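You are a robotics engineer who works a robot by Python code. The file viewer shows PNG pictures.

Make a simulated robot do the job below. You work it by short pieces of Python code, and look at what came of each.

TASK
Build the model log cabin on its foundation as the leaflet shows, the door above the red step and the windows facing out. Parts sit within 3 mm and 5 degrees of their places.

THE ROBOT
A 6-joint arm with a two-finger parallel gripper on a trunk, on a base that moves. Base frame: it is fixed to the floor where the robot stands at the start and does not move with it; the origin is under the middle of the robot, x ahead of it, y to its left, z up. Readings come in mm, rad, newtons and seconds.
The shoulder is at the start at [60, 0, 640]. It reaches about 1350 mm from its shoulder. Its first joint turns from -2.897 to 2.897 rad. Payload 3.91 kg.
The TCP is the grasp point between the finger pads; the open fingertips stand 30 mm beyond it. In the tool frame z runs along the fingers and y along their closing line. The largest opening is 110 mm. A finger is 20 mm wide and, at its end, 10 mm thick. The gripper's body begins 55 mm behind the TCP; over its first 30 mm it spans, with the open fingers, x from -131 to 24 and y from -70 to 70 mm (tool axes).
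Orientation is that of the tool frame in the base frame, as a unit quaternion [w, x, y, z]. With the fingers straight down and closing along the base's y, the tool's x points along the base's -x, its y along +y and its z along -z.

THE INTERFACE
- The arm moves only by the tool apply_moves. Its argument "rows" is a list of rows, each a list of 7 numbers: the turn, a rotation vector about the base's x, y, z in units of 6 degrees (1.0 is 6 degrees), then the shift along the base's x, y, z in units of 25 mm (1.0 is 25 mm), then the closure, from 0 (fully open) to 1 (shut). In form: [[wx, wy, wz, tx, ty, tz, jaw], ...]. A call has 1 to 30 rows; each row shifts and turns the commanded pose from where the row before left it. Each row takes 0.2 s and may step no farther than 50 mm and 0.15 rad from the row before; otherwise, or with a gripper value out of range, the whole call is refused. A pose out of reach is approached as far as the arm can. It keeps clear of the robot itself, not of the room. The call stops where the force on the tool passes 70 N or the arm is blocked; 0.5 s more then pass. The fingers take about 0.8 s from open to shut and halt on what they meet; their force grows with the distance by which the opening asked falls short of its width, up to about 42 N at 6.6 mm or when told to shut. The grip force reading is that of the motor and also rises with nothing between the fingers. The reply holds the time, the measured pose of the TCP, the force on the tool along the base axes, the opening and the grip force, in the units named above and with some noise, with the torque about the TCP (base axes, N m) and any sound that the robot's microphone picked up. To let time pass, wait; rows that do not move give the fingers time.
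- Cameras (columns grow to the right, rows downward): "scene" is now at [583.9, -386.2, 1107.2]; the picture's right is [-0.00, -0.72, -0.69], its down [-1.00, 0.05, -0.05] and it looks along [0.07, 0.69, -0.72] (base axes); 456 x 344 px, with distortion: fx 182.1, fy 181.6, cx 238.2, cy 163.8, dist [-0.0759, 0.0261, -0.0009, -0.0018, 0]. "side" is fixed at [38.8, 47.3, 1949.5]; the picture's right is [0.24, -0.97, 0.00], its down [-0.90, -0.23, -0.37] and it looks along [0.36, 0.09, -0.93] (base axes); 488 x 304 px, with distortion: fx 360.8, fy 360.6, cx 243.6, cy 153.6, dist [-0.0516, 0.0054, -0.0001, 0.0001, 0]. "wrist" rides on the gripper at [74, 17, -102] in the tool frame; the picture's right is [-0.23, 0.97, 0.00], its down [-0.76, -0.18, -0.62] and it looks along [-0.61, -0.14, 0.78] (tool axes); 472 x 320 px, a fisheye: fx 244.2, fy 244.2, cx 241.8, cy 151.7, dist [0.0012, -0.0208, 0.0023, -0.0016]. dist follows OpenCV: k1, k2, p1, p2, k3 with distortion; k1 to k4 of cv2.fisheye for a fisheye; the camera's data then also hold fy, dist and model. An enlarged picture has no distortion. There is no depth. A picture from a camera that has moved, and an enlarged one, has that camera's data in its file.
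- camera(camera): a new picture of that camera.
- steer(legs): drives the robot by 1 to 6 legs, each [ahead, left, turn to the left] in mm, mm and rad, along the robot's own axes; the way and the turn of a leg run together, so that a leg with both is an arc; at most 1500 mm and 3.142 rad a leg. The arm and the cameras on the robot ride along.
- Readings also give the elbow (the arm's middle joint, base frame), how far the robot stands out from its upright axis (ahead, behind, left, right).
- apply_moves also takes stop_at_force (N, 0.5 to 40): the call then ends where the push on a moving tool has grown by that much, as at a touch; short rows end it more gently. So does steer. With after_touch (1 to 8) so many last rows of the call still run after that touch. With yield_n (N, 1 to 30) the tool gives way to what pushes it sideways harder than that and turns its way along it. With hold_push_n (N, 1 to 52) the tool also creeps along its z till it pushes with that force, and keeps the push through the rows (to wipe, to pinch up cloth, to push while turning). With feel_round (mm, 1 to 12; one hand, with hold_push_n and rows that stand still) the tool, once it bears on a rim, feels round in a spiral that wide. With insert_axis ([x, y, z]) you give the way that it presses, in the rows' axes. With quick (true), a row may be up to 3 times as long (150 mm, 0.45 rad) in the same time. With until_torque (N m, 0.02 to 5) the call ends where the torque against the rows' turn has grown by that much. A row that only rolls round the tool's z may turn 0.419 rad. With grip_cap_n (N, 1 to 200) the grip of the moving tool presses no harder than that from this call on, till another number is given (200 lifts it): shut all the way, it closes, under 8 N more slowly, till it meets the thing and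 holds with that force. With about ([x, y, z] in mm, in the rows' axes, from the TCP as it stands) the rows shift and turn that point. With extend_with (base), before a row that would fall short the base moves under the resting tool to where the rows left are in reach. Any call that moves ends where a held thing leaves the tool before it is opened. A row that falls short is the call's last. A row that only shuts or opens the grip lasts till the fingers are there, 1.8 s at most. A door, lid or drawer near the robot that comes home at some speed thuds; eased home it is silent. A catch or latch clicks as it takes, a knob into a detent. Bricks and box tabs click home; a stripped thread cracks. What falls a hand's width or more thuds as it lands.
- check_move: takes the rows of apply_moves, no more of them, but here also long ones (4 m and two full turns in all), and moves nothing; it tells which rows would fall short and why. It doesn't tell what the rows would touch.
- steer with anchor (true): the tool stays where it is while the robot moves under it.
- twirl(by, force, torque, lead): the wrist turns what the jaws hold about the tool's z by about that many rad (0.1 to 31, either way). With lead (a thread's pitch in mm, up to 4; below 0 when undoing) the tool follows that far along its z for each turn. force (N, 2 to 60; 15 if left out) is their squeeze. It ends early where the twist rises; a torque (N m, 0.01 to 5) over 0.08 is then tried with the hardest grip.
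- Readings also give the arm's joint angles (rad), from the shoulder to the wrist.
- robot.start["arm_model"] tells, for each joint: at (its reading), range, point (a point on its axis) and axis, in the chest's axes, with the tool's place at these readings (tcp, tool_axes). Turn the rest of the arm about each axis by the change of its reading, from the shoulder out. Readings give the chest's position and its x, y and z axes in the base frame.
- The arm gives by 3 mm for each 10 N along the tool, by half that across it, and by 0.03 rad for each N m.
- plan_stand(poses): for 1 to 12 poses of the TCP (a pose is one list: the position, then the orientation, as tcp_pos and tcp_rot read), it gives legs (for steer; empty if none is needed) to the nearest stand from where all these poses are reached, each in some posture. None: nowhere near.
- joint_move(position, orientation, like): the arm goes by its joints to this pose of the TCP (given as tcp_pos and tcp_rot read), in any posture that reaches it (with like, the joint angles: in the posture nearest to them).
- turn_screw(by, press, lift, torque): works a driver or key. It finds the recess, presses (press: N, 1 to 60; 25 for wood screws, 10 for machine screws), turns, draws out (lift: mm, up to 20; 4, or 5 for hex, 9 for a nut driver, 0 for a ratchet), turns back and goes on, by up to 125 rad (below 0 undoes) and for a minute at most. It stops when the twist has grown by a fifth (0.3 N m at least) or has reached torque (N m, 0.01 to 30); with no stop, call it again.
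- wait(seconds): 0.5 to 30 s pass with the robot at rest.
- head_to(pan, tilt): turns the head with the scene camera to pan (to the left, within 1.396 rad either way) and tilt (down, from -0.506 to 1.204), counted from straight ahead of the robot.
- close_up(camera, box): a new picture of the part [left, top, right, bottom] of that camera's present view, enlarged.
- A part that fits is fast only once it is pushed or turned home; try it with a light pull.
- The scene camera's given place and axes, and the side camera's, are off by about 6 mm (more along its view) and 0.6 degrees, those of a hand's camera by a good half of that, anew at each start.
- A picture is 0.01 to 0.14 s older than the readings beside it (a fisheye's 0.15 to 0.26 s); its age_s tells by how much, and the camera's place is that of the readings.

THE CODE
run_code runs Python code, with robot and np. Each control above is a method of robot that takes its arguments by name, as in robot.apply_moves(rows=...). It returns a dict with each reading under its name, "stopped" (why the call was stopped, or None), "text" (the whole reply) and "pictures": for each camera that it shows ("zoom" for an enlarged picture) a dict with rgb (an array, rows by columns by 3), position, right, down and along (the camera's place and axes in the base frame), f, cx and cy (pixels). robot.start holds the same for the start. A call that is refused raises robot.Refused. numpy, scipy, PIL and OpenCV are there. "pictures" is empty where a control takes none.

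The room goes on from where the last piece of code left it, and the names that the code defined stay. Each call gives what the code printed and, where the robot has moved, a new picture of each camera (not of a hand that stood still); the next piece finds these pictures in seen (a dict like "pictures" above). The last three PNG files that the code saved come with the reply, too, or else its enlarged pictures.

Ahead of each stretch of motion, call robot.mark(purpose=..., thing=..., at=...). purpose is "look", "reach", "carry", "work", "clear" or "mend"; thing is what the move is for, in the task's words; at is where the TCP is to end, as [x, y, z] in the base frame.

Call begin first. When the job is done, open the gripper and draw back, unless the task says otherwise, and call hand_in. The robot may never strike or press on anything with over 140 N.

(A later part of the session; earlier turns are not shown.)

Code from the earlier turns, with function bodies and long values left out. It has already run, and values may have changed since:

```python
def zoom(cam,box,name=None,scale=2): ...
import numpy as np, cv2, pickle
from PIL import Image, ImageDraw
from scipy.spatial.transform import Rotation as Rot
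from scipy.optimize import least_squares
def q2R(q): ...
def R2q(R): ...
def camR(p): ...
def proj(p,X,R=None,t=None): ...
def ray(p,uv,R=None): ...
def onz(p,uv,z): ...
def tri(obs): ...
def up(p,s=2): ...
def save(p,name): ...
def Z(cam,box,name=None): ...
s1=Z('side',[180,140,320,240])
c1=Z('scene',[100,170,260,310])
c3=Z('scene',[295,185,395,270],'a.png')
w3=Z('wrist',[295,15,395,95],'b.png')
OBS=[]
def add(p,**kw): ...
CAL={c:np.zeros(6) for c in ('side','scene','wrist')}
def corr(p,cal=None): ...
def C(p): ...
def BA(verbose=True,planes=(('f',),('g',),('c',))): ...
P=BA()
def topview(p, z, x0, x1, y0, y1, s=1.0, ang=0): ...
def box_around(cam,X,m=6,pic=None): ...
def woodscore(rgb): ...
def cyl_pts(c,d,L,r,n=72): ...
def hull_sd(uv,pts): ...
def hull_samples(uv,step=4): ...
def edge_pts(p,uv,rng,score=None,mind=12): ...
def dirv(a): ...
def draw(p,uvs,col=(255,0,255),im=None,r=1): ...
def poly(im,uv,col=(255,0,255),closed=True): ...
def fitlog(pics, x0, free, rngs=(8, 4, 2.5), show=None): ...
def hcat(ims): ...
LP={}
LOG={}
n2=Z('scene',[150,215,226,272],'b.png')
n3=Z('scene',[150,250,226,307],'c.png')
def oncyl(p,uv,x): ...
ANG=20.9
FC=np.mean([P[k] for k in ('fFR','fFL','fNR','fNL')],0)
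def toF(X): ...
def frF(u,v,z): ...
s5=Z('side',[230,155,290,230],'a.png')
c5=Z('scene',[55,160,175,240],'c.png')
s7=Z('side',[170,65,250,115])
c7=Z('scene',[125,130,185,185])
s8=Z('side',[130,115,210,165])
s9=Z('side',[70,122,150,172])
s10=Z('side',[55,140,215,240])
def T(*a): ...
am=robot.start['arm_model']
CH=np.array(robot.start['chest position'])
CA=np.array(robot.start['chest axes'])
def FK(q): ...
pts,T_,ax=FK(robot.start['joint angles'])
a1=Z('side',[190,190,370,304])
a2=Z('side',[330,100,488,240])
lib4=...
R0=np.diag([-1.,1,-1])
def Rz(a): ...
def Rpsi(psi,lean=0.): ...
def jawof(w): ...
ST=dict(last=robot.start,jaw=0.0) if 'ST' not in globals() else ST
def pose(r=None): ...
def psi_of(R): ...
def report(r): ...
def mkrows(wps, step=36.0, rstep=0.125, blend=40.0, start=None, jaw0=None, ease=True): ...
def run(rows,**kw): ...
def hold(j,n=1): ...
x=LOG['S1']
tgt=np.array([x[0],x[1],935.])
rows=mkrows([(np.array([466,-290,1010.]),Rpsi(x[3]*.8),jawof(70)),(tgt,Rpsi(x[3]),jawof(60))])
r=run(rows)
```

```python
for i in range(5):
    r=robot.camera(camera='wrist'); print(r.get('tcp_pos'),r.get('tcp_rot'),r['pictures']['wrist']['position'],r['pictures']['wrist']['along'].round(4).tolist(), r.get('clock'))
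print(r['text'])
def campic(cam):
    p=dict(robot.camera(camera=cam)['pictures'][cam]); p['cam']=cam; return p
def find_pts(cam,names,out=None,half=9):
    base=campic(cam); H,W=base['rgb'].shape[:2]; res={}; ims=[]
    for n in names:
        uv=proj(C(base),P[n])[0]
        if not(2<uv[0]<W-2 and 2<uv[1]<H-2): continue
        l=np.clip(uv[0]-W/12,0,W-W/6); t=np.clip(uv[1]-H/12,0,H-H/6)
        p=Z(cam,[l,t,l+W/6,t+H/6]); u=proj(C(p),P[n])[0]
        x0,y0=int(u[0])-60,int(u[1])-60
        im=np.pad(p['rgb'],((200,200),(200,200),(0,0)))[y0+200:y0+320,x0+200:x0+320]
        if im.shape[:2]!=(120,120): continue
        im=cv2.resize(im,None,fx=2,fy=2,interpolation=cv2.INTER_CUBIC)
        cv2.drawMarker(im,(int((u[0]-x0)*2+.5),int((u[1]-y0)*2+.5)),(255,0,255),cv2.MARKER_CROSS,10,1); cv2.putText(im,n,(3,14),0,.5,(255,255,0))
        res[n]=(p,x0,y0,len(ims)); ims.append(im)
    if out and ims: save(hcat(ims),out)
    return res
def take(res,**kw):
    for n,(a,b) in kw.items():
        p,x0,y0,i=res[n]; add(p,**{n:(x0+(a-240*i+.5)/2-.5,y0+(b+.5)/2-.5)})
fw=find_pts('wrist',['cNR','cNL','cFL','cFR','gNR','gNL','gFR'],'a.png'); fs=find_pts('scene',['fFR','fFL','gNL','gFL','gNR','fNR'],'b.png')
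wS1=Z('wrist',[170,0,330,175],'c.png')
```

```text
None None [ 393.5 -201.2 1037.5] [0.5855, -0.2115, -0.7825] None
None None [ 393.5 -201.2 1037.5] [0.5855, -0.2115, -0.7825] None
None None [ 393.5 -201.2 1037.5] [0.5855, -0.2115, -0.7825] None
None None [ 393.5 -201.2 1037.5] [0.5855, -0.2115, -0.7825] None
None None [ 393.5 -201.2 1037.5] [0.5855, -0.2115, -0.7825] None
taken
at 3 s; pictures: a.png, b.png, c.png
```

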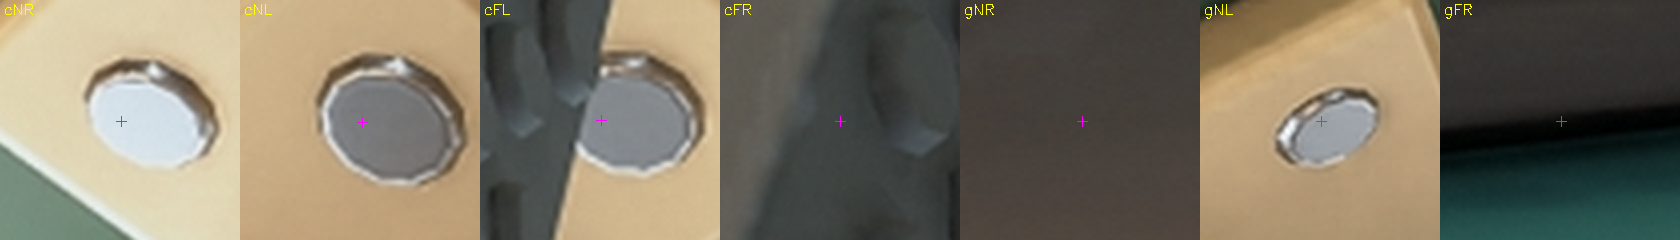

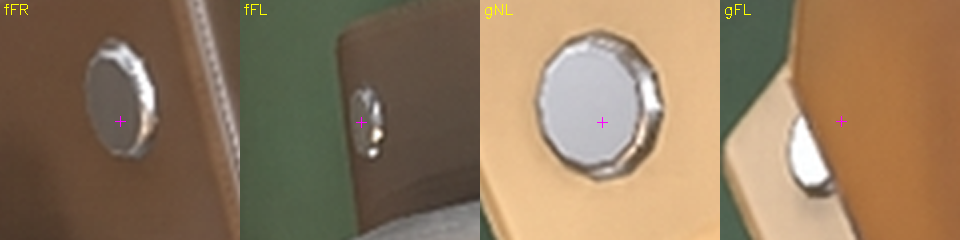

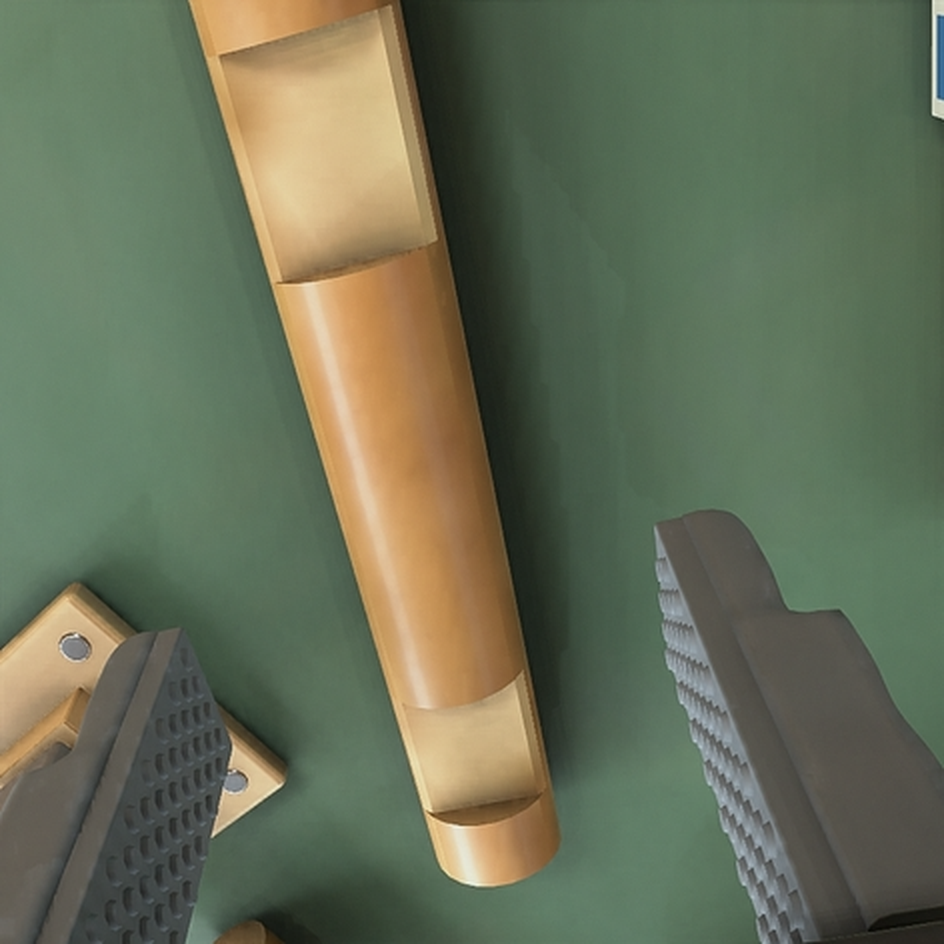

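```python
take(fw,cNR=(152,121),cNL=(392,127),cFL=(633,122),gNL=(1334,131)); take(fs,fFR=(113,100),fFL=(362,121),gNL=(591,105))
SHOT={0:pose(robot.start),1:pose()}
def shot_of(p):
    if p['cam']=='side': return None
    if 'shot' in p: return p['shot']
    off=np.array([74,17,-102.]) if p['cam']=='wrist' else None
    d={k:np.linalg.norm(p['position']-(v[0]+v[1]@(off if off is not None else np.array([-117,66,-62.])))) for k,v in SHOT.items()}
    return min(d,key=d.get)
for n,p,uv in OBS: p['shot']=shot_of(p)
for p in (w3,wS1,c3,fs['fFR'][0]):
    t,R=SHOT[shot_of(p)]; print(p['cam'],shot_of(p),(R.T@(p['position']-t)).round(2).tolist(),(R.T@camR(p)).round(4).T.tolist())
for p,w in ((wS1,59.7),(w3,109.9)):
    t,R=SHOT[shot_of(p)]
    X=np.array([[10,-w/2,30],[10,w/2,30]])@R.T+t
    print(proj(p,X),proj(C(p),X))
```

```text
wrist 0 [73.04, 17.26, -102.39] [[-0.2242, 0.9745, 0.0034], [-0.7628, -0.1733, -0.623], [-0.6066, -0.1423, 0.7822]]
wrist 1 [72.97, 15.26, -102.91] [[-0.2258, 0.9742, -0.0013], [-0.7624, -0.1776, -0.6223], [-0.6064, -0.1395, 0.7828]]
scene 0 [-116.64, 66.68, -61.97] [[-0.0012, -0.7219, 0.692], [0.9976, 0.0467, 0.0505], [-0.0688, 0.6904, 0.7201]]
scene 1 [-117.34, 64.79, -62.91] [[-0.0005, -0.7194, 0.6946], [0.9975, 0.0483, 0.0508], [-0.0701, 0.6929, 0.7176]]
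[[202.3 637.4]
 [643.7 542.9]] [[174.3 631.1]
 [621.  533.5]]
[[-900.  1010.4]
 [ 228.1  773.4]] [[-941.7 1003.4]
 [ 200.   758.6]]
at 3 s; pictures: none, as the robot has not moved
```

```python
w0=robot.start['pictures']['wrist']
MR=R0.T@camR(w0); Mt=np.array([74,17,-102.])
def hand(p=None):
    p=campic('wrist') if p is None else p
    R=camR(p)@MR.T; return p['position']-R@Mt,R
for p,k in ((w0,0),(wS1,1)):
    t,R=hand(p); print(t,psi_of(R),(R[:,2]*1000),SHOT[k][0], (Rot.from_matrix(SHOT[k][1]@R.T).as_rotvec()*1000))
for p,sc in ((w0,robot.start['pictures']['scene']),(wS1,fs['fFR'][0])):
    t,R=hand(p); print((R.T@(sc['position']-t)).round(2).tolist(),(R.T@camR(sc)).round(4).T.tolist())
print(FK(ST['last']['joint angles'])[0][-1])
P=BA()
t,R=hand(wS1)
for uv in ((181,629),(655,525)):
    q=C(wS1); d=R.T@ray(q,uv); o=R.T@(q['position']-t); print(o+d*(30-o[2])/d[2], o+d*(10-o[0])/d[0])
t,R=hand(w3); q=C(w3); d=R.T@ray(q,(270,735)); o=R.T@(q['position']-t); print(o+d*(30-o[2])/d[2], o+d*(10-o[0])/d[0],o)
print(fitlog([wS1]+LP['S1'],LOG['S1'],range(6),rngs=(4,2),show='a.png'))
print(fitlog([wS1],LOG['S1'],[0,1,2,3],rngs=(4,2)))
```

```text
[ 468.2 -452.4 1045.8] 2.842170943040401e-14 [   -0.     0. -1000.] [ 467.  -452.4 1045.2] [ 4.  2. -2.]
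[ 465.2 -227.   935.7] -6.292268673863475 [   -0.2    -7.3 -1000. ] [ 464.1 -225.2  934.6] [-0.6  2.2 -0.3]
[-115.7, 66.2, -61.4] [[0.0016, -0.7191, 0.6949], [0.9976, 0.0489, 0.0483], [-0.0687, 0.6932, 0.7175]]
[-116.24, 66.44, -61.55] [[0.0012, -0.72, 0.694], [0.9976, 0.0486, 0.0487], [-0.0688, 0.6923, 0.7184]]
[ 462.9 -225.6  936.1]
side [0.08, -0.1, 0.32] [ 8.5  0.7 -7.1]
scene [0.34, -0.23, 0.17] [0.5 4.6 1.4]
wrist [-0.17, -0.07, 0.27] [3.1 1.  2.9]
cFL [ 522.5 -291.5  830.5]
cFR [ 538.7 -334.3  830.5]
cNL [ 479.6 -307.7  830.5]
cNR [ 495.9 -350.6  830.5]
fFL [386.6 288.  832.1]
fFR [475.2  53.1 832. ]
fNL [197.3 215.6 832.1]
fNR [287.2 -18.9 832.1]
gFL [732.   -7.1 831.5]
gFR [ 799.6 -185.1  831.6]
gNL [590.  -59.5 831.4]
gNR [ 658.1 -238.7  831.5]
tFL [ 514.4 -310.1  896. ]
tFR [ 520.6 -326.8  896.1]
tNL [ 497.7 -316.2  895.8]
tNR [ 503.9 -332.9  895.6]
rms 0.19658675945413512
[ 10.9 -27.4  30. ] [ 10.  -28.1  31.9]
[10.8 35.1 30. ] [10.  35.3 31.7]
[10.9 60.4 30. ] [10.  61.  31.9] [  70.8   19.4 -100.3]
(array([ 468.3, -227.7,  838. ,   -6.7,  174.9,   14.6,    0. ]), np.float64(0.08139530004579122), [472, 276, 315])
(array([ 466.7, -227.4,  838.9,   -6.7,  174.6,   14.6,    0. ]), np.float64(0.038610844314809434), [470])
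at 3 s; pictures: none, as the robot has not moved
```

```python
FING=[(wS1,(181,629),-1,59.7),(wS1,(655,525),1,59.7),(w3,(270,735),1,109.9)]
FP=np.array([10,1.5,31.])
def BA(verbose=True,planes=(('f',),('g',),('c',))):
    global FP
    names=sorted(set(o[0] for o in OBS)); cams=['side','scene','wrist']
    X0=[]
    for n in names:
        ob=[(C(p),uv) for m,p,uv in OBS if m==n]
        X0.append(tri(ob)[0] if len(ob)>1 else onz(ob[0][0],ob[0][1],832))
    x0=np.concatenate([np.concatenate([CAL[c] for c in cams]),FP,np.ravel(X0)])
    pre=[(n,p,uv,camR(p)) for n,p,uv in OBS]; pf=[(p,uv,s,w,camR(p),hand(p)) for p,uv,s,w in FING]
    def res(x):
        cal={c:x[6*i:6*i+6] for i,c in enumerate(cams)}; P=dict(zip(names,x[21:].reshape(-1,3))); r=[]; fp=x[18:21]
        dR={c:Rot.from_rotvec(cal[c][:3]).as_matrix() for c in cams}
        for n,p,uv,R_ in pre:
            c=p['cam']; R=R_@dR[c]; t=p['position']+R_@cal[c][3:]; d=np.linalg.norm(P[n]-t)
            r+=list((proj(p,P[n],R,t)[0]-uv)/p['f']*(d if p.get('model') else ((P[n]-t)@R[:,2])**2/d)/0.35)
        for p,uv,s,w,R_,(ht,hR) in pf:
            R=R_@dR['wrist']; t=p['position']+R_@cal['wrist'][3:]; X=ht+hR@np.array([fp[0],s*(w/2+fp[1]),fp[2]])
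            r+=list((proj(p,X,R,t)[0]-uv)/p['f']*140/0.2)
        r+=list((fp-[10,1.5,30.5])/[.7,1,1.5])
        for c in cams:
            s=(0.0105,6.) if c!='wrist' else (0.006,3.5)
            r+=list(cal[c][:3]/s[0])+list(cal[c][3:]/s[1])
        for pl in planes:
            zs=np.array([P[n][2] for n in names if n[0] in pl and len(n)==3]); r+=list((zs-zs.mean())/0.2)
        return np.array(r)
    s=least_squares(res,x0,x_scale=np.r_[np.tile([.001]*3+[1]*3,3),np.ones(3+3*len(names))],loss='soft_l1',f_scale=2.)
    for i,c in enumerate(cams): CAL[c]=s.x[6*i:6*i+6]
    P=dict(zip(names,s.x[21:].reshape(-1,3))); FP=s.x[18:21]
    sd=np.sqrt(np.diag(np.linalg.inv(s.jac.T@s.jac)))
    if verbose:
        for i,c in enumerate(cams): print(c,np.degrees(CAL[c][:3]).round(2).tolist(),CAL[c][3:],'sd',sd[6*i+3:6*i+6])
        for i,n in enumerate(names):
            if n[0]!='t': print(n,P[n],'sd',sd[21+3*i:24+3*i])
        e=np.linalg.norm(s.fun[:2*len(OBS)].reshape(-1,2),axis=1)*.35
        print('FP',FP,'rms',np.sqrt(np.mean(e**2)),'worst',[(OBS[i][0],OBS[i][1]['cam'],i,round(e[i],2)) for i in np.argsort(-e)[:5]])
    return P
P=BA()
def setF():
    global FC,ANG
    FC=np.mean([P[k] for k in ('fFR','fFL','fNR','fNL')],0); ZS=FC[2]; FC[2]=0
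    v=(P['fFL']+P['fNL']-P['fFR']-P['fNR']); u=(P['fFL']-P['fNL']+P['fFR']-P['fNR'])
    av=np.degrees(np.arctan2(v[1],v[0]))-90; au=np.degrees(np.arctan2(u[1],u[0])); ANG=(av*25**2+au*20**2)/(25**2+20**2)
    print('FC',FC,ZS,'ANG',av,au,ANG)
setF()
print(fitlog([wS1]+LP['S1'],LOG['S1'],range(6),rngs=(5,2)))
print(fitlog([wS1],LOG['S1'],[0,1,2,3],rngs=(5,2)))
```

```text
side [0.01, -0.08, 0.26] [12.   0.3 -6.3] sd [4.6 3.5 3. ]
scene [0.29, -0.22, 0.14] [ 4.1  3.5 -0.4] sd [1.4 1.1 1.4]
wrist [-0.12, -0.06, 0.19] [-0.5  2.   5.1] sd [0.7 1.1 1.6]
cFL [ 523.3 -295.5  829.5] sd [1.  0.7 1.7]
cFR [ 539.5 -338.4  829.4] sd [1.  0.8 1.7]
cNL [ 480.4 -311.8  829.5] sd [1.  0.7 1.7]
cNR [ 496.8 -354.6  829.4] sd [1.  0.8 1.7]
fFL [386.6 283.9 830.9] sd [1.2 1.4 1.8]
fFR [475.5  49.1 830.8] sd [1.  1.  1.8]
fNL [197.7 211.6 830.9] sd [1.4 1.4 1.9]
fNR [287.6 -23.1 830.9] sd [1.1 1.1 1.8]
gFL [732.4 -10.9 830.1] sd [1.2 1.  1.8]
gFR [ 800.3 -188.9  830.2] sd [1.2 0.9 1.8]
gNL [590.4 -63.4 830. ] sd [1.  0.8 1.8]
gNR [ 658.9 -242.6  830.1] sd [1.1 0.8 1.8]
FP [10.1  1.2 30.3] rms 0.2210745960563304 worst [('fFL', 'scene', np.int64(6), np.float64(0.8)), ('fNL', 'scene', np.int64(7), np.float64(0.44)), ('gFR', 'scene', np.int64(14), np.float64(0.4)), ('fNL', 'side', np.int64(3), np.float64(0.38)), ('fFL', 'scene', np.int64(41), np.float64(0.36))]
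FC [336.8 130.4   0. ] 830.8973042266349 ANG 20.853133079524284 20.981139190810236 20.90308668392856
(array([ 469. , -231.8,  836.9,   -6.6,  174.8,   14.6,    0. ]), np.float64(0.0729167219926666), [471, 276, 315])
(array([ 467.3, -231.5,  837.8,   -6.6,  174.6,   14.6,    0. ]), np.float64(0.03981564770373604), [470])
at 3 s; pictures: none, as the robot has not moved
```

```python
def pose(r=None):
    if r is None: return hand()
    return np.array(r['tcp_pos'],float),q2R(r['tcp_rot'])
def report(r):
    p,R=hand(); print('t',r['clock'],'tcp',p,'read',r['tcp_pos'],'F',toF(p),'psi %.2f'%((psi_of(R)+180)%360-180),'z-axis',(R[:,2]*1000).round(0),'\n   w',r['width'],'gf',r['gripper_force'],'f',r['force'],'tq',r['ft_torque'],'stop',r['stopped'],'q',np.round(r['joint angles'],2).tolist())
    known=('clock','tcp_','force:','ft_','width','gripper_f','joint','elbow','robot x','stands','chest','head pan','at ')
    for l in r['text'].split('\n'):
        if not l.startswith(known): print('  >',l)
    READ.append((p,R,pose(r)))
READ=[]
tgt=np.array([467.5,-231.5,858.5])
robot.mark(purpose='reach',thing='first short log',at=tgt.tolist())
rows=mkrows([(tgt+[0,0,35],Rpsi(-6.6),jawof(54)),(tgt,Rpsi(-6.6),jawof(48))],step=22,blend=15)
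r=run(rows)
wa=Z('wrist',[130,0,370,200],'a.png')
```

```text
t 5.1 tcp [ 468.5 -231.9  861.8] read [467.7, -231.0, 860.3] F [  -6.2 -385.5  861.8] psi -6.96 z-axis [    1.     2. -1000.] 
   w 48.1 gf 0.0 f [0.2, 0.0, 1.4] tq [0.02, -0.03, -0.02] stop None q [0.52, -0.17, 0.0, 2.13, 0.0, 1.18, -0.4]
at 5 s; pictures: scene, wrist, side, a.png
```

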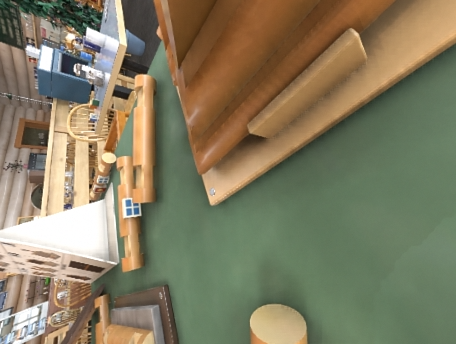

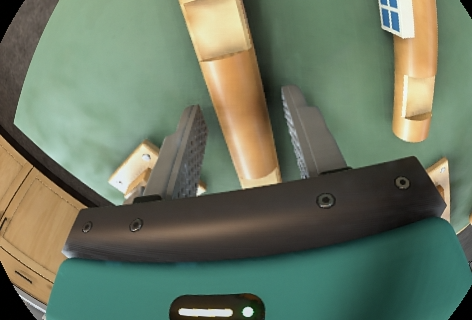

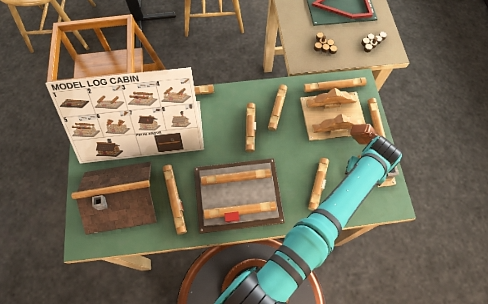

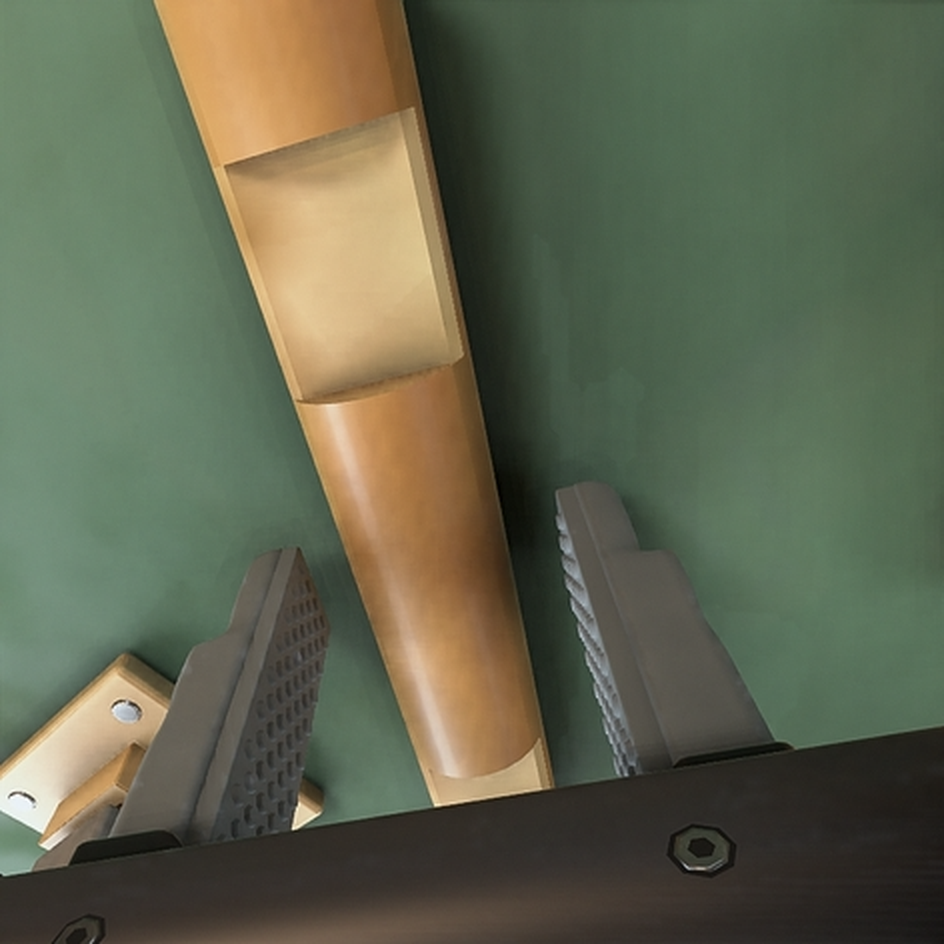

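```python
fw=find_pts('wrist',['cNR','cNL','gNL'],'a.png'); fs=find_pts('scene',['fFR','fFL','gNL'],'b.png')
print(fitlog([wa],[467.3,-231.5,837.8,-6.6,174.6,14.6],[0,1,2,3],rngs=(5,2)))
print(FK(ST['last']['joint angles'])[0][-1], ST['last']['chest position'],ST['last']['joint angles'])
for uv in [(415,107),(226,163),(465,357),(298,400)]: print(oncyl(wa,uv,np.array([467.3,-231.5,837.8,-6.6,174.6,14.6])))
```

```text
(array([ 442.1, -228.8,  836.9,   -6.7,  174.6,   14.6,    0. ]), np.float64(0.02524676505746018), [344])
[ 465.6 -230.7  860.6] [62.0, -0.2, 639.8] [0.517, -0.173, 0.0, 2.135, 0.003, 1.182, -0.4]
[-68.3  13.6   5.2]
[-68.5 -10.5  10.2]
[-38.1  13.6   5.3]
[-38.8 -12.1   8.1]
at 5 s; pictures: a.png, b.png
```

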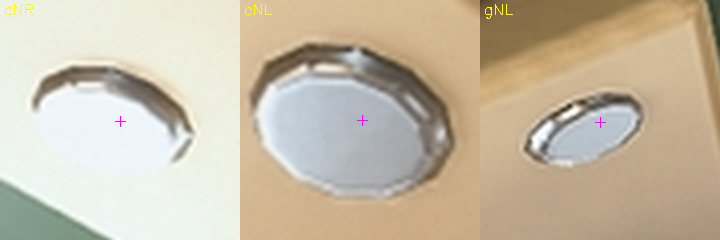

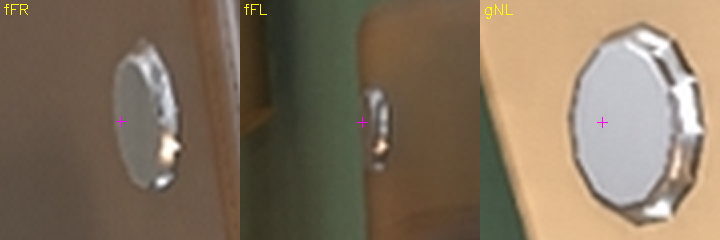

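```python
take(fw,cNR=(107,128),cNL=(342,136),gNL=(591,134)); take(fs,fFR=(136,120),fFL=(368,128),gNL=(623,121))
FING+=[(wa,(298,548),-1,48.1),(wa,(556,490),1,48.1)]
P=BA(); setF()
print(fitlog([wS1,wa]+LP['S1'],[467.3,-231.5,837.8,-6.6,174.6,14.6],range(6),rngs=(4,2)))
print(fitlog([wS1],[467.3,-231.5,837.8,-6.6,174.6,14.6],[0,1,2,3],rngs=(4,2)))
x=fitlog([wa],[467.3,-231.5,837.8,-6.6,174.6,14.6],[1,2,3],rngs=(4,2))[0]; print(x)
for uv in [(415,107),(465,357)]: print(oncyl(wa,uv,x))
```

```text
side [0.02, -0.01, 0.23] [11.   0.7 -6.3] sd [4.3 3.3 2.6]
scene [0.25, -0.14, 0.17] [ 4.4  2.7 -0.9] sd [1.2 0.9 1.3]
wrist [-0.27, -0.22, 0.13] [-0.1  1.5  5.5] sd [0.5 1.1 1.5]
cFL [ 523.6 -296.2  829.1] sd [0.9 0.6 1.6]
cFR [ 539.9 -339.2  829.1] sd [0.9 0.7 1.6]
cNL [ 480.8 -312.6  829.1] sd [0.8 0.6 1.6]
cNR [ 497.1 -355.5  829.1] sd [0.9 0.7 1.6]
fFL [386.6 283.5 830.4] sd [1.2 1.1 1.7]
fFR [475.7  48.6 830.3] sd [0.9 0.8 1.7]
fNL [197.7 211.2 830.4] sd [1.2 1.2 1.7]
fNR [287.7 -23.6 830.4] sd [1.  1.  1.7]
gFL [733.  -11.4 829.4] sd [1.1 0.9 1.7]
gFR [ 801.1 -189.6  829.5] sd [1.  0.8 1.7]
gNL [591.  -64.  829.3] sd [0.9 0.7 1.6]
gNR [ 659.5 -243.3  829.4] sd [0.9 0.7 1.7]
FP [10.1  1.  30.4] rms 0.2601036300846874 worst [('fFL', 'scene', np.int64(6), np.float64(1.04)), ('gFR', 'scene', np.int64(14), np.float64(0.42)), ('fNL', 'scene', np.int64(7), np.float64(0.4)), ('gNL', 'side', np.int64(8), np.float64(0.38)), ('gNL', 'wrist', np.int64(45), np.float64(0.36))]
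FC [337.  129.9   0. ] 830.357523082442 ANG 20.874663486081886 20.96977328136993 20.911779503755266
(array([ 469.3, -232.2,  835.9,   -6.8,  175.6,   14.7,    0. ]), np.float64(0.12056782950479168), [472, 344, 277, 314])
(array([ 467.8, -231.9,  837.2,   -6.7,  174.6,   14.6,    0. ]), np.float64(0.0368709360153968), [470])
[ 467.3 -231.8  836.3   -6.8  174.6   14.6    0. ]
[-68.2  13.7   4.9]
[-37.7  13.8   4.8]
at 5 s; pictures: none, as the robot has not moved
```

```python
p,R=hand(); tgt=np.array([469.1,-232.1,857.5])
rows=mkrows([(tgt,Rpsi(-6.75),jawof(40))])+hold(1.0)
r=run(rows)
wb=Z('wrist',[130,0,370,200],'a.png')
```

```text
t 5.8 tcp [ 469.8 -230.2  858.3] read [468.4, -230.4, 858.4] F [  -4.4 -383.8  858.3] psi -6.89 z-axis [    2.     3. -1000.] 
   w 28.0 gf 42.2 f [0.8, 1.3, 7.7] tq [0.01, 0.03, -0.03] stop None q [0.52, -0.17, 0.0, 2.14, 0.0, 1.18, -0.4]
at 6 s; pictures: scene, wrist, side, a.png
```

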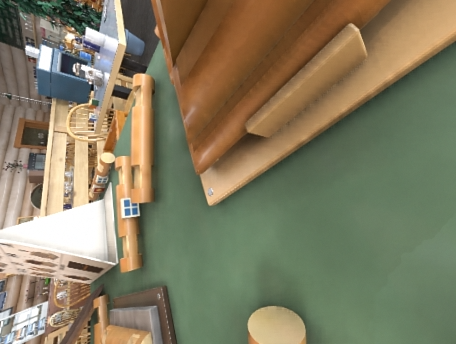

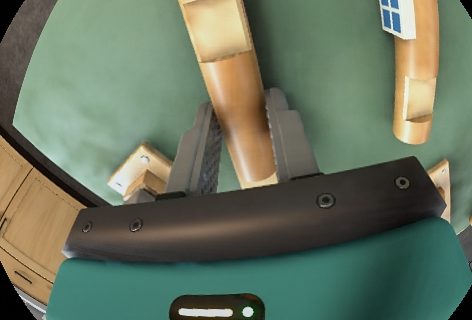

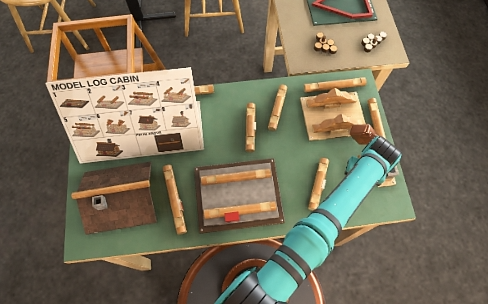

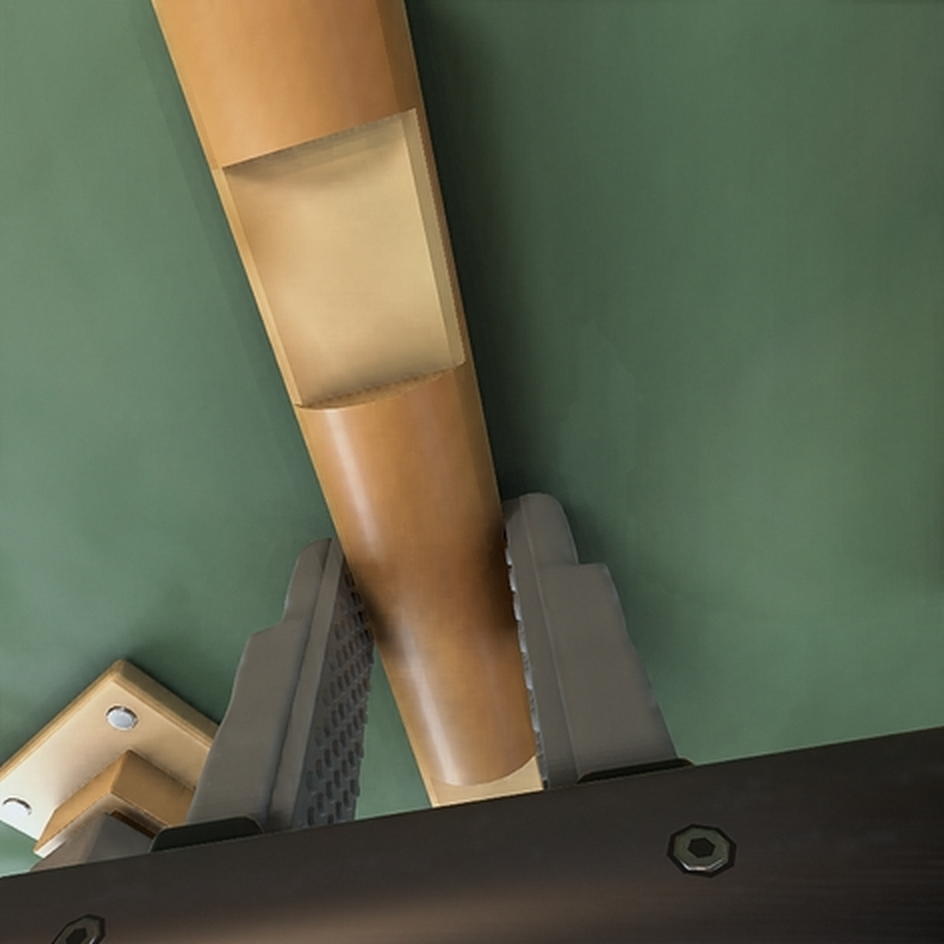

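```python
fw=find_pts('wrist',['cNR','cNL','gNL'],'a.png'); fs=find_pts('scene',['fFR','fFL','gNL'],'b.png')
print(FK(ST['last']['joint angles'])[0][-1], ST['last']['chest position'],ST['last']['joint angles'])
def intool(p):
    t,R=hand(p) if p['cam']=='wrist' else hand()
    F_=R0@R.T; q=dict(p); q['position']=F_@(p['position']-t)
    for k in ('right','down','along'): q[k]=F_@p[k]
    return q   # hand frame: x=head side, y=tool y, z=up
q=intool(wb)
x=fitlog([q],[0,0,-22,0,174.6,14.6],[1,2,3,6],rngs=(4,2),show='c.png'); print(x)
for uv in [(416,109),(466,362)]: print(oncyl(q,uv,x[0]))
```

```text
[ 466.9 -230.3  859.1] [61.8, 0.0, 639.8] [0.515, -0.171, 0.0, 2.136, 0.003, 1.178, -0.398]
(array([  0. ,  -1.2, -28.7,  -1. , 174.6,  14.6,  -4.7]), np.float64(0.04494725020334171), [324])
[-69.5  13.4   5.7]
[-37.4  14.1   4. ]
at 6 s; pictures: a.png, b.png, c.png
```

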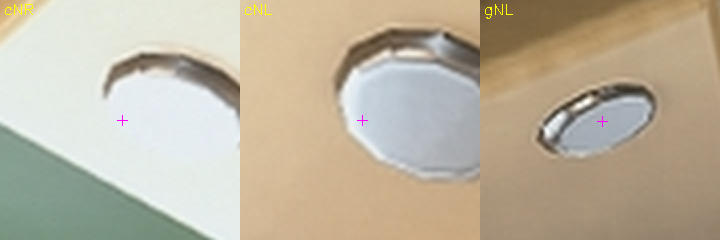

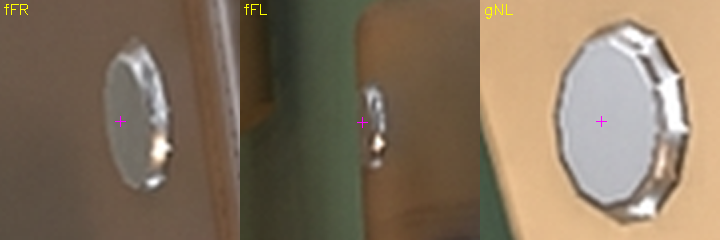

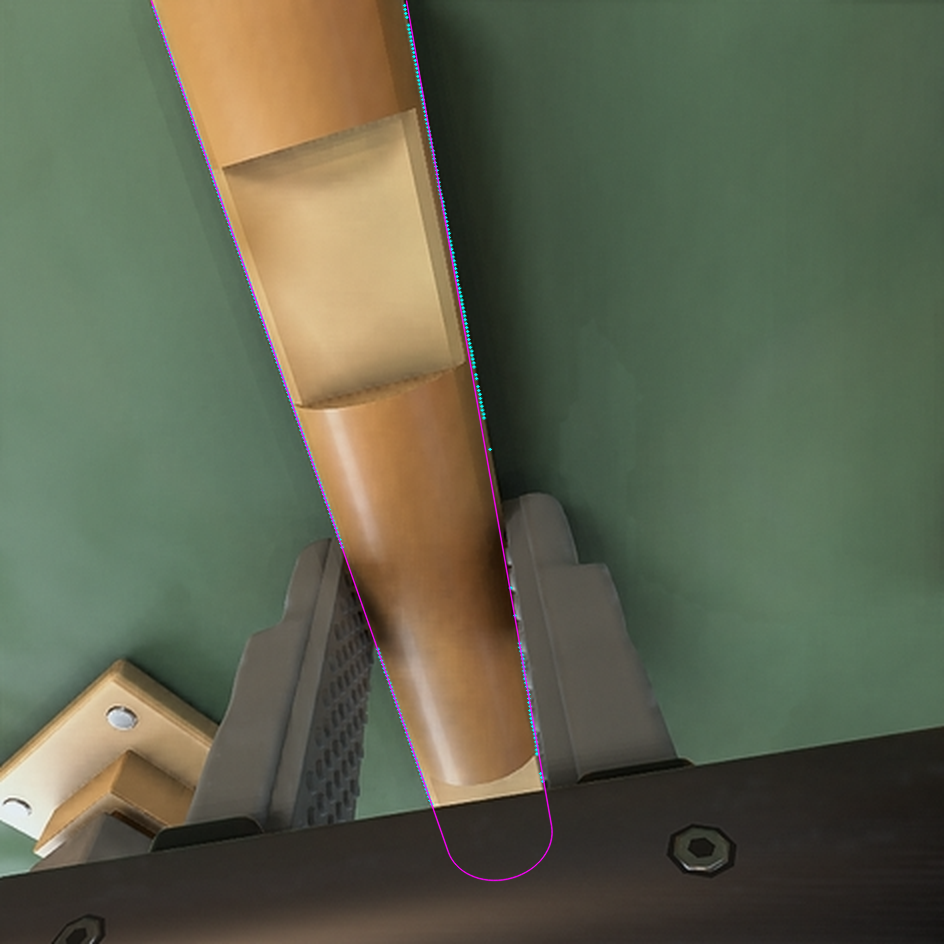

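```python
for i in range(2):
    r=robot.wait(seconds=0.5); ST['last']=r; report(r); print(FK(r['joint angles'])[0][-1],r['joint angles'],r['chest position'], campic('wrist')['age_s'],campic('scene')['position'])
    fw=find_pts('wrist',['cNR','cNL','gNL'],'ab'[i]+'.png')
wb=Z('wrist',[130,0,370,200],'c.png')
```

```text
t 6.3 tcp [ 469.9 -230.3  858.3] read [468.4, -230.4, 858.4] F [  -4.4 -383.9  858.3] psi -6.89 z-axis [    2.     4. -1000.] 
   w 28.0 gf 42.3 f [-0.4, 1.3, 7.9] tq [-0.01, 0.0, -0.01] stop None q [0.52, -0.17, 0.0, 2.14, 0.0, 1.18, -0.4]
  > mean force: [-0.01, 0.86, 8.19]
[ 466.4 -231.2  859.1] [0.517, -0.171, 0.0, 2.136, 0.003, 1.178, -0.4] [61.7, 0.0, 639.8] 0.192 [ 591.8 -179.5  920.2]
t 6.8 tcp [ 469.9 -230.3  858.3] read [468.4, -230.4, 858.4] F [  -4.4 -383.9  858.3] psi -6.89 z-axis [    2.     4. -1000.] 
   w 28.0 gf 42.2 f [-0.1, 0.6, 8.1] tq [0.0, 0.01, 0.0] stop None q [0.52, -0.17, 0.0, 2.14, 0.0, 1.18, -0.4]
  > mean force: [0.15, 0.97, 8.32]
[ 466.4 -231.2  859.1] [0.517, -0.171, 0.0, 2.136, 0.003, 1.178, -0.4] [61.7, 0.0, 639.8] 0.203 [ 591.8 -179.5  920.2]
at 7 s; pictures: scene, wrist, side, a.png, b.png, c.png
```

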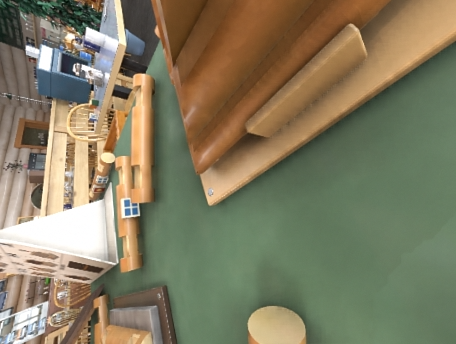

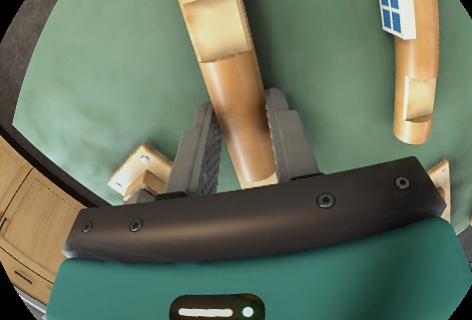

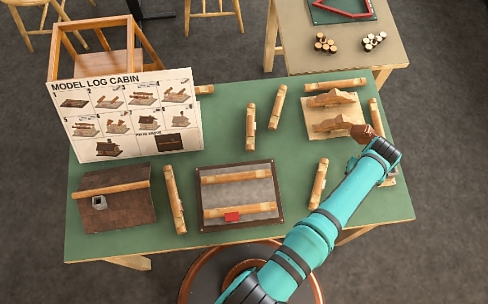

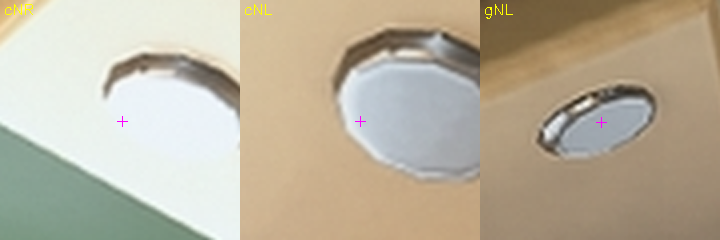

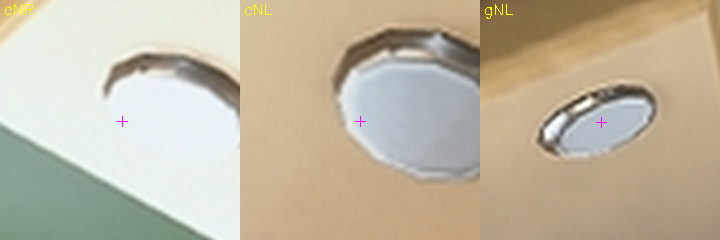

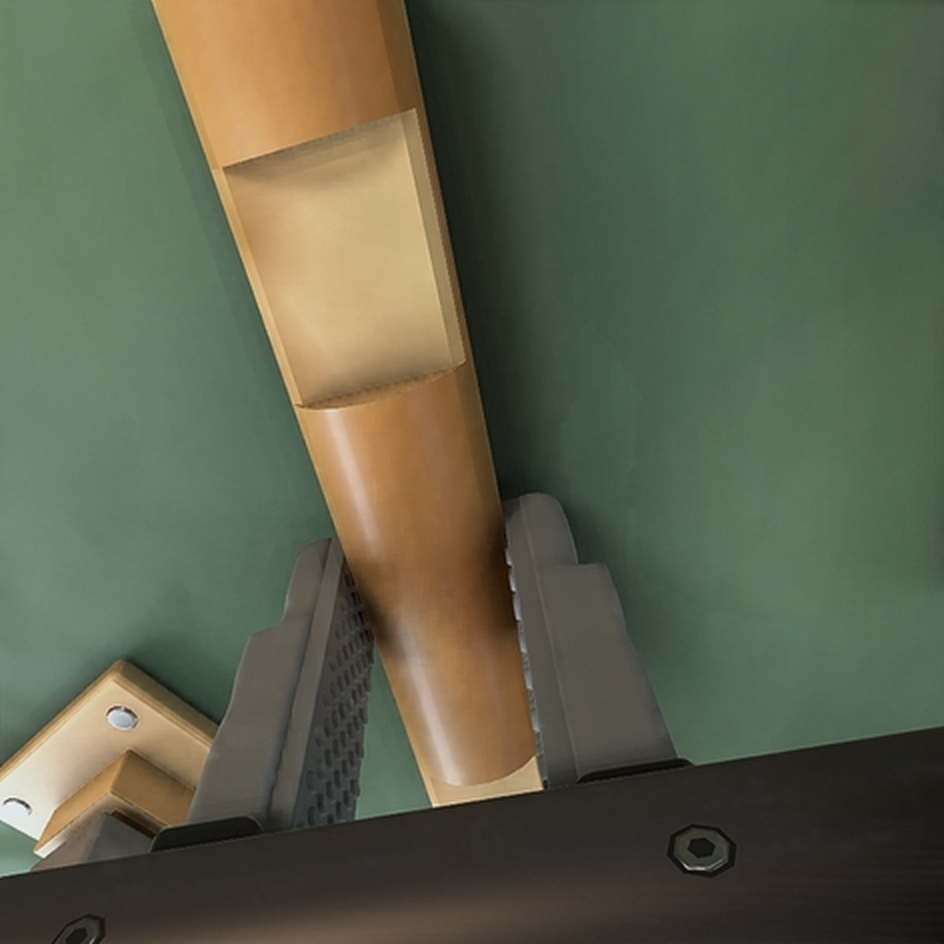

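```python
p,R=hand(); tgt=frF(0,-79.7,905)
robot.mark(purpose='carry',thing='first short log',at=frF(0,-79.7,879).tolist())
rows=mkrows([(p+[0,0,68],R,1.0),(tgt+[0,0,25],Rpsi(ANG),1.0),(tgt,Rpsi(ANG),1.0)],blend=[35,20])
print(len(rows),robot.check_move(rows=rows)['text'])
r=run(rows)
wb=Z('wrist',[130,0,370,200],'a.png')
```

```text
13 every row is in reach
t 10.1 tcp [365.6  54.9 906. ] read [363.7, 55.5, 905.5] F [ -0.  -80.3 906. ] psi 21.12 z-axis [   -3.    -3. -1000.] 
   w 0.0 gf 29.9 f [-0.5, 0.2, 0.6] tq [0.03, 0.0, 0.02] stop stopped in row 13: the held thing left the tool; the commanded pose is now the measured one q [-0.18, -0.48, 0.0, 2.28, -0.0, 1.35, -0.19]
  > stopped in row 13: the held thing left the tool; the commanded pose is now the measured one
at 10 s; pictures: scene, wrist, side, a.png
```

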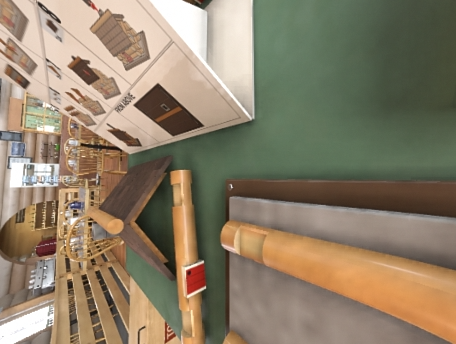

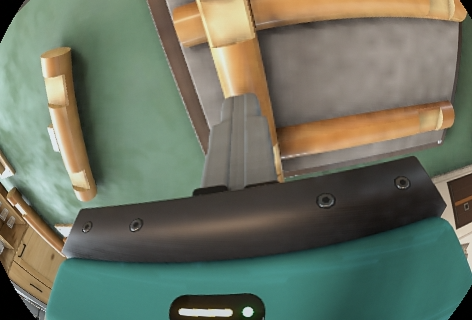

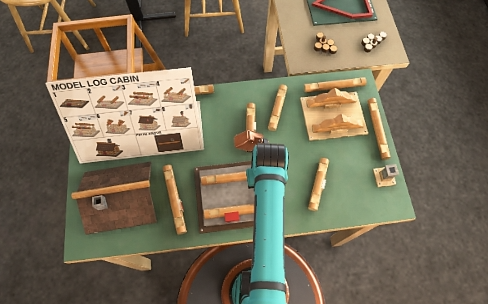

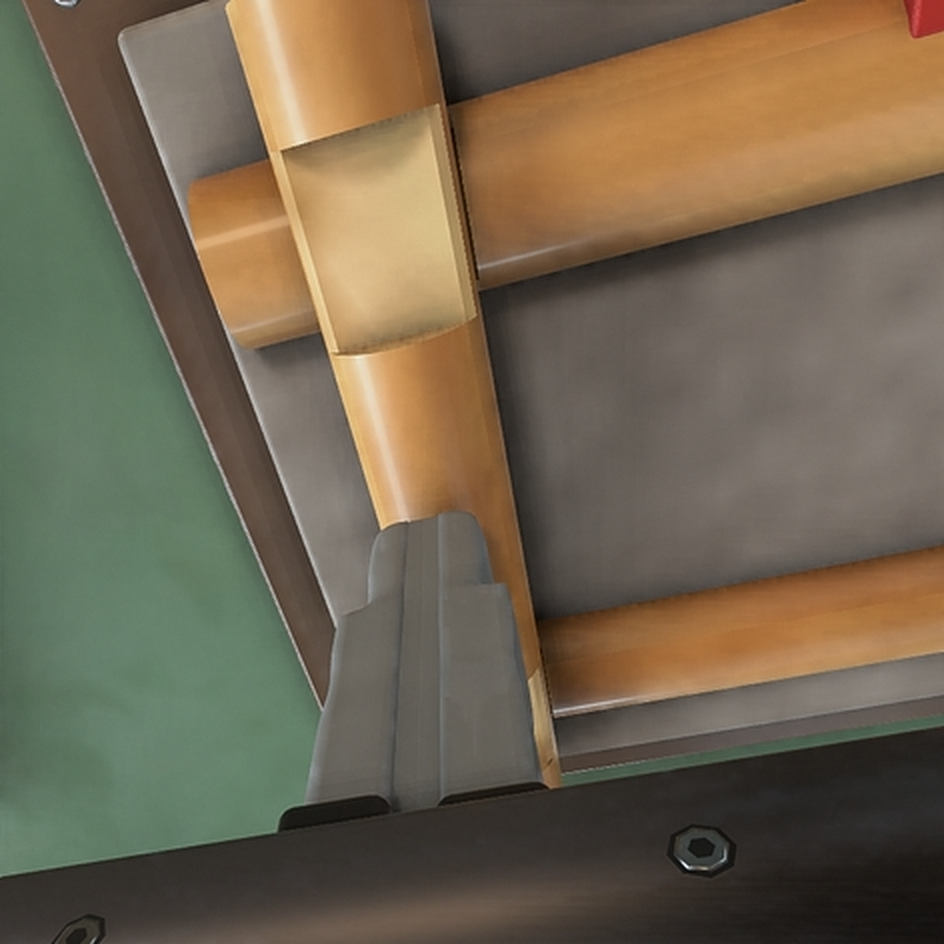

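```python
wc=Z('wrist',[150,0,472,200],'a.png')
sc=Z('side',[235,155,305,235],'b.png')
fw=find_pts('wrist',['fNR','fFL','fNL'],None); fs=find_pts('scene',['fFR','fFL'],None)
ims=[]
for d in (fw,fs):
    for n,(p,x0,y0,i) in d.items(): print(n,p['cam'],i)
fw=find_pts('wrist',['fNR','fFL','fNL'],'t1.png'); fs=find_pts('scene',['fFL'],'t2.png')
save(hcat([np.array(Image.open('t1.png')),np.array(Image.open('t2.png'))]),'c.png')
import os; os.remove('t1.png'); os.remove('t2.png')
```

```text
fFL wrist 0
fFL scene 0
at 10 s; pictures: a.png, b.png, c.png
```

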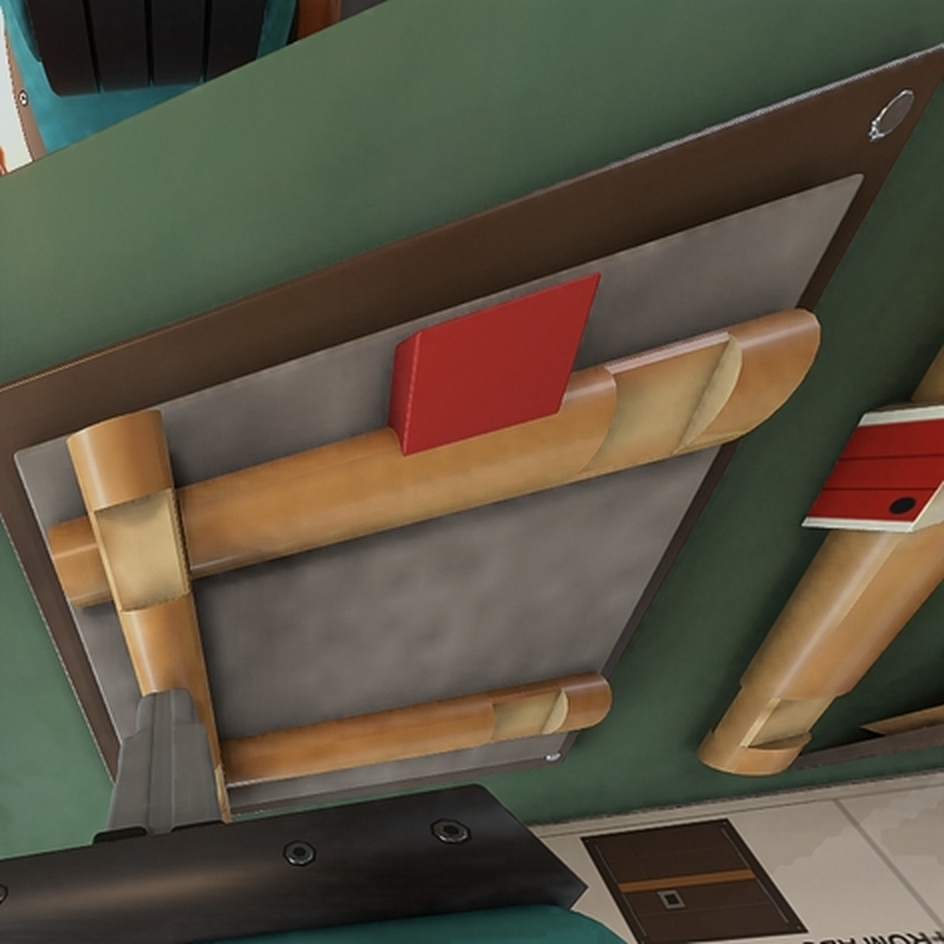

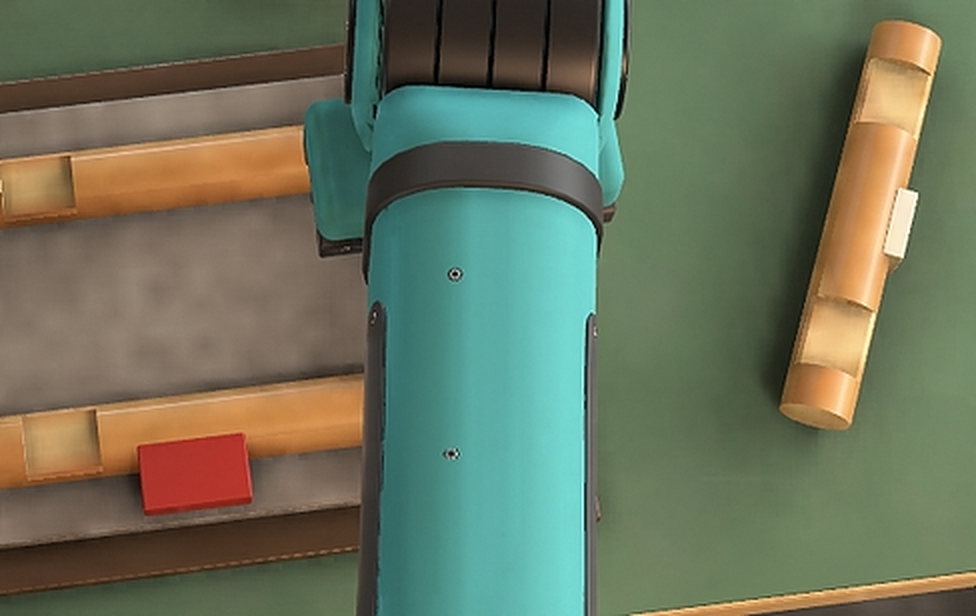

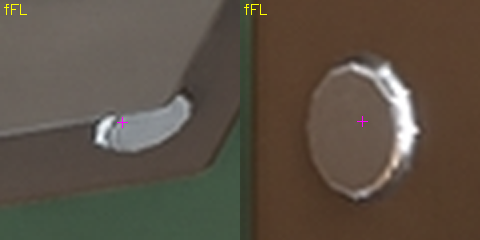

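```python
wd=Z('wrist',[130,0,290,40],'a.png')
we=Z('wrist',[360,0,472,10],'b.png')
sf=Z('scene',[200,160,310,280],'c.png')
```

```text
at 10 s; pictures: a.png, b.png, c.png
```

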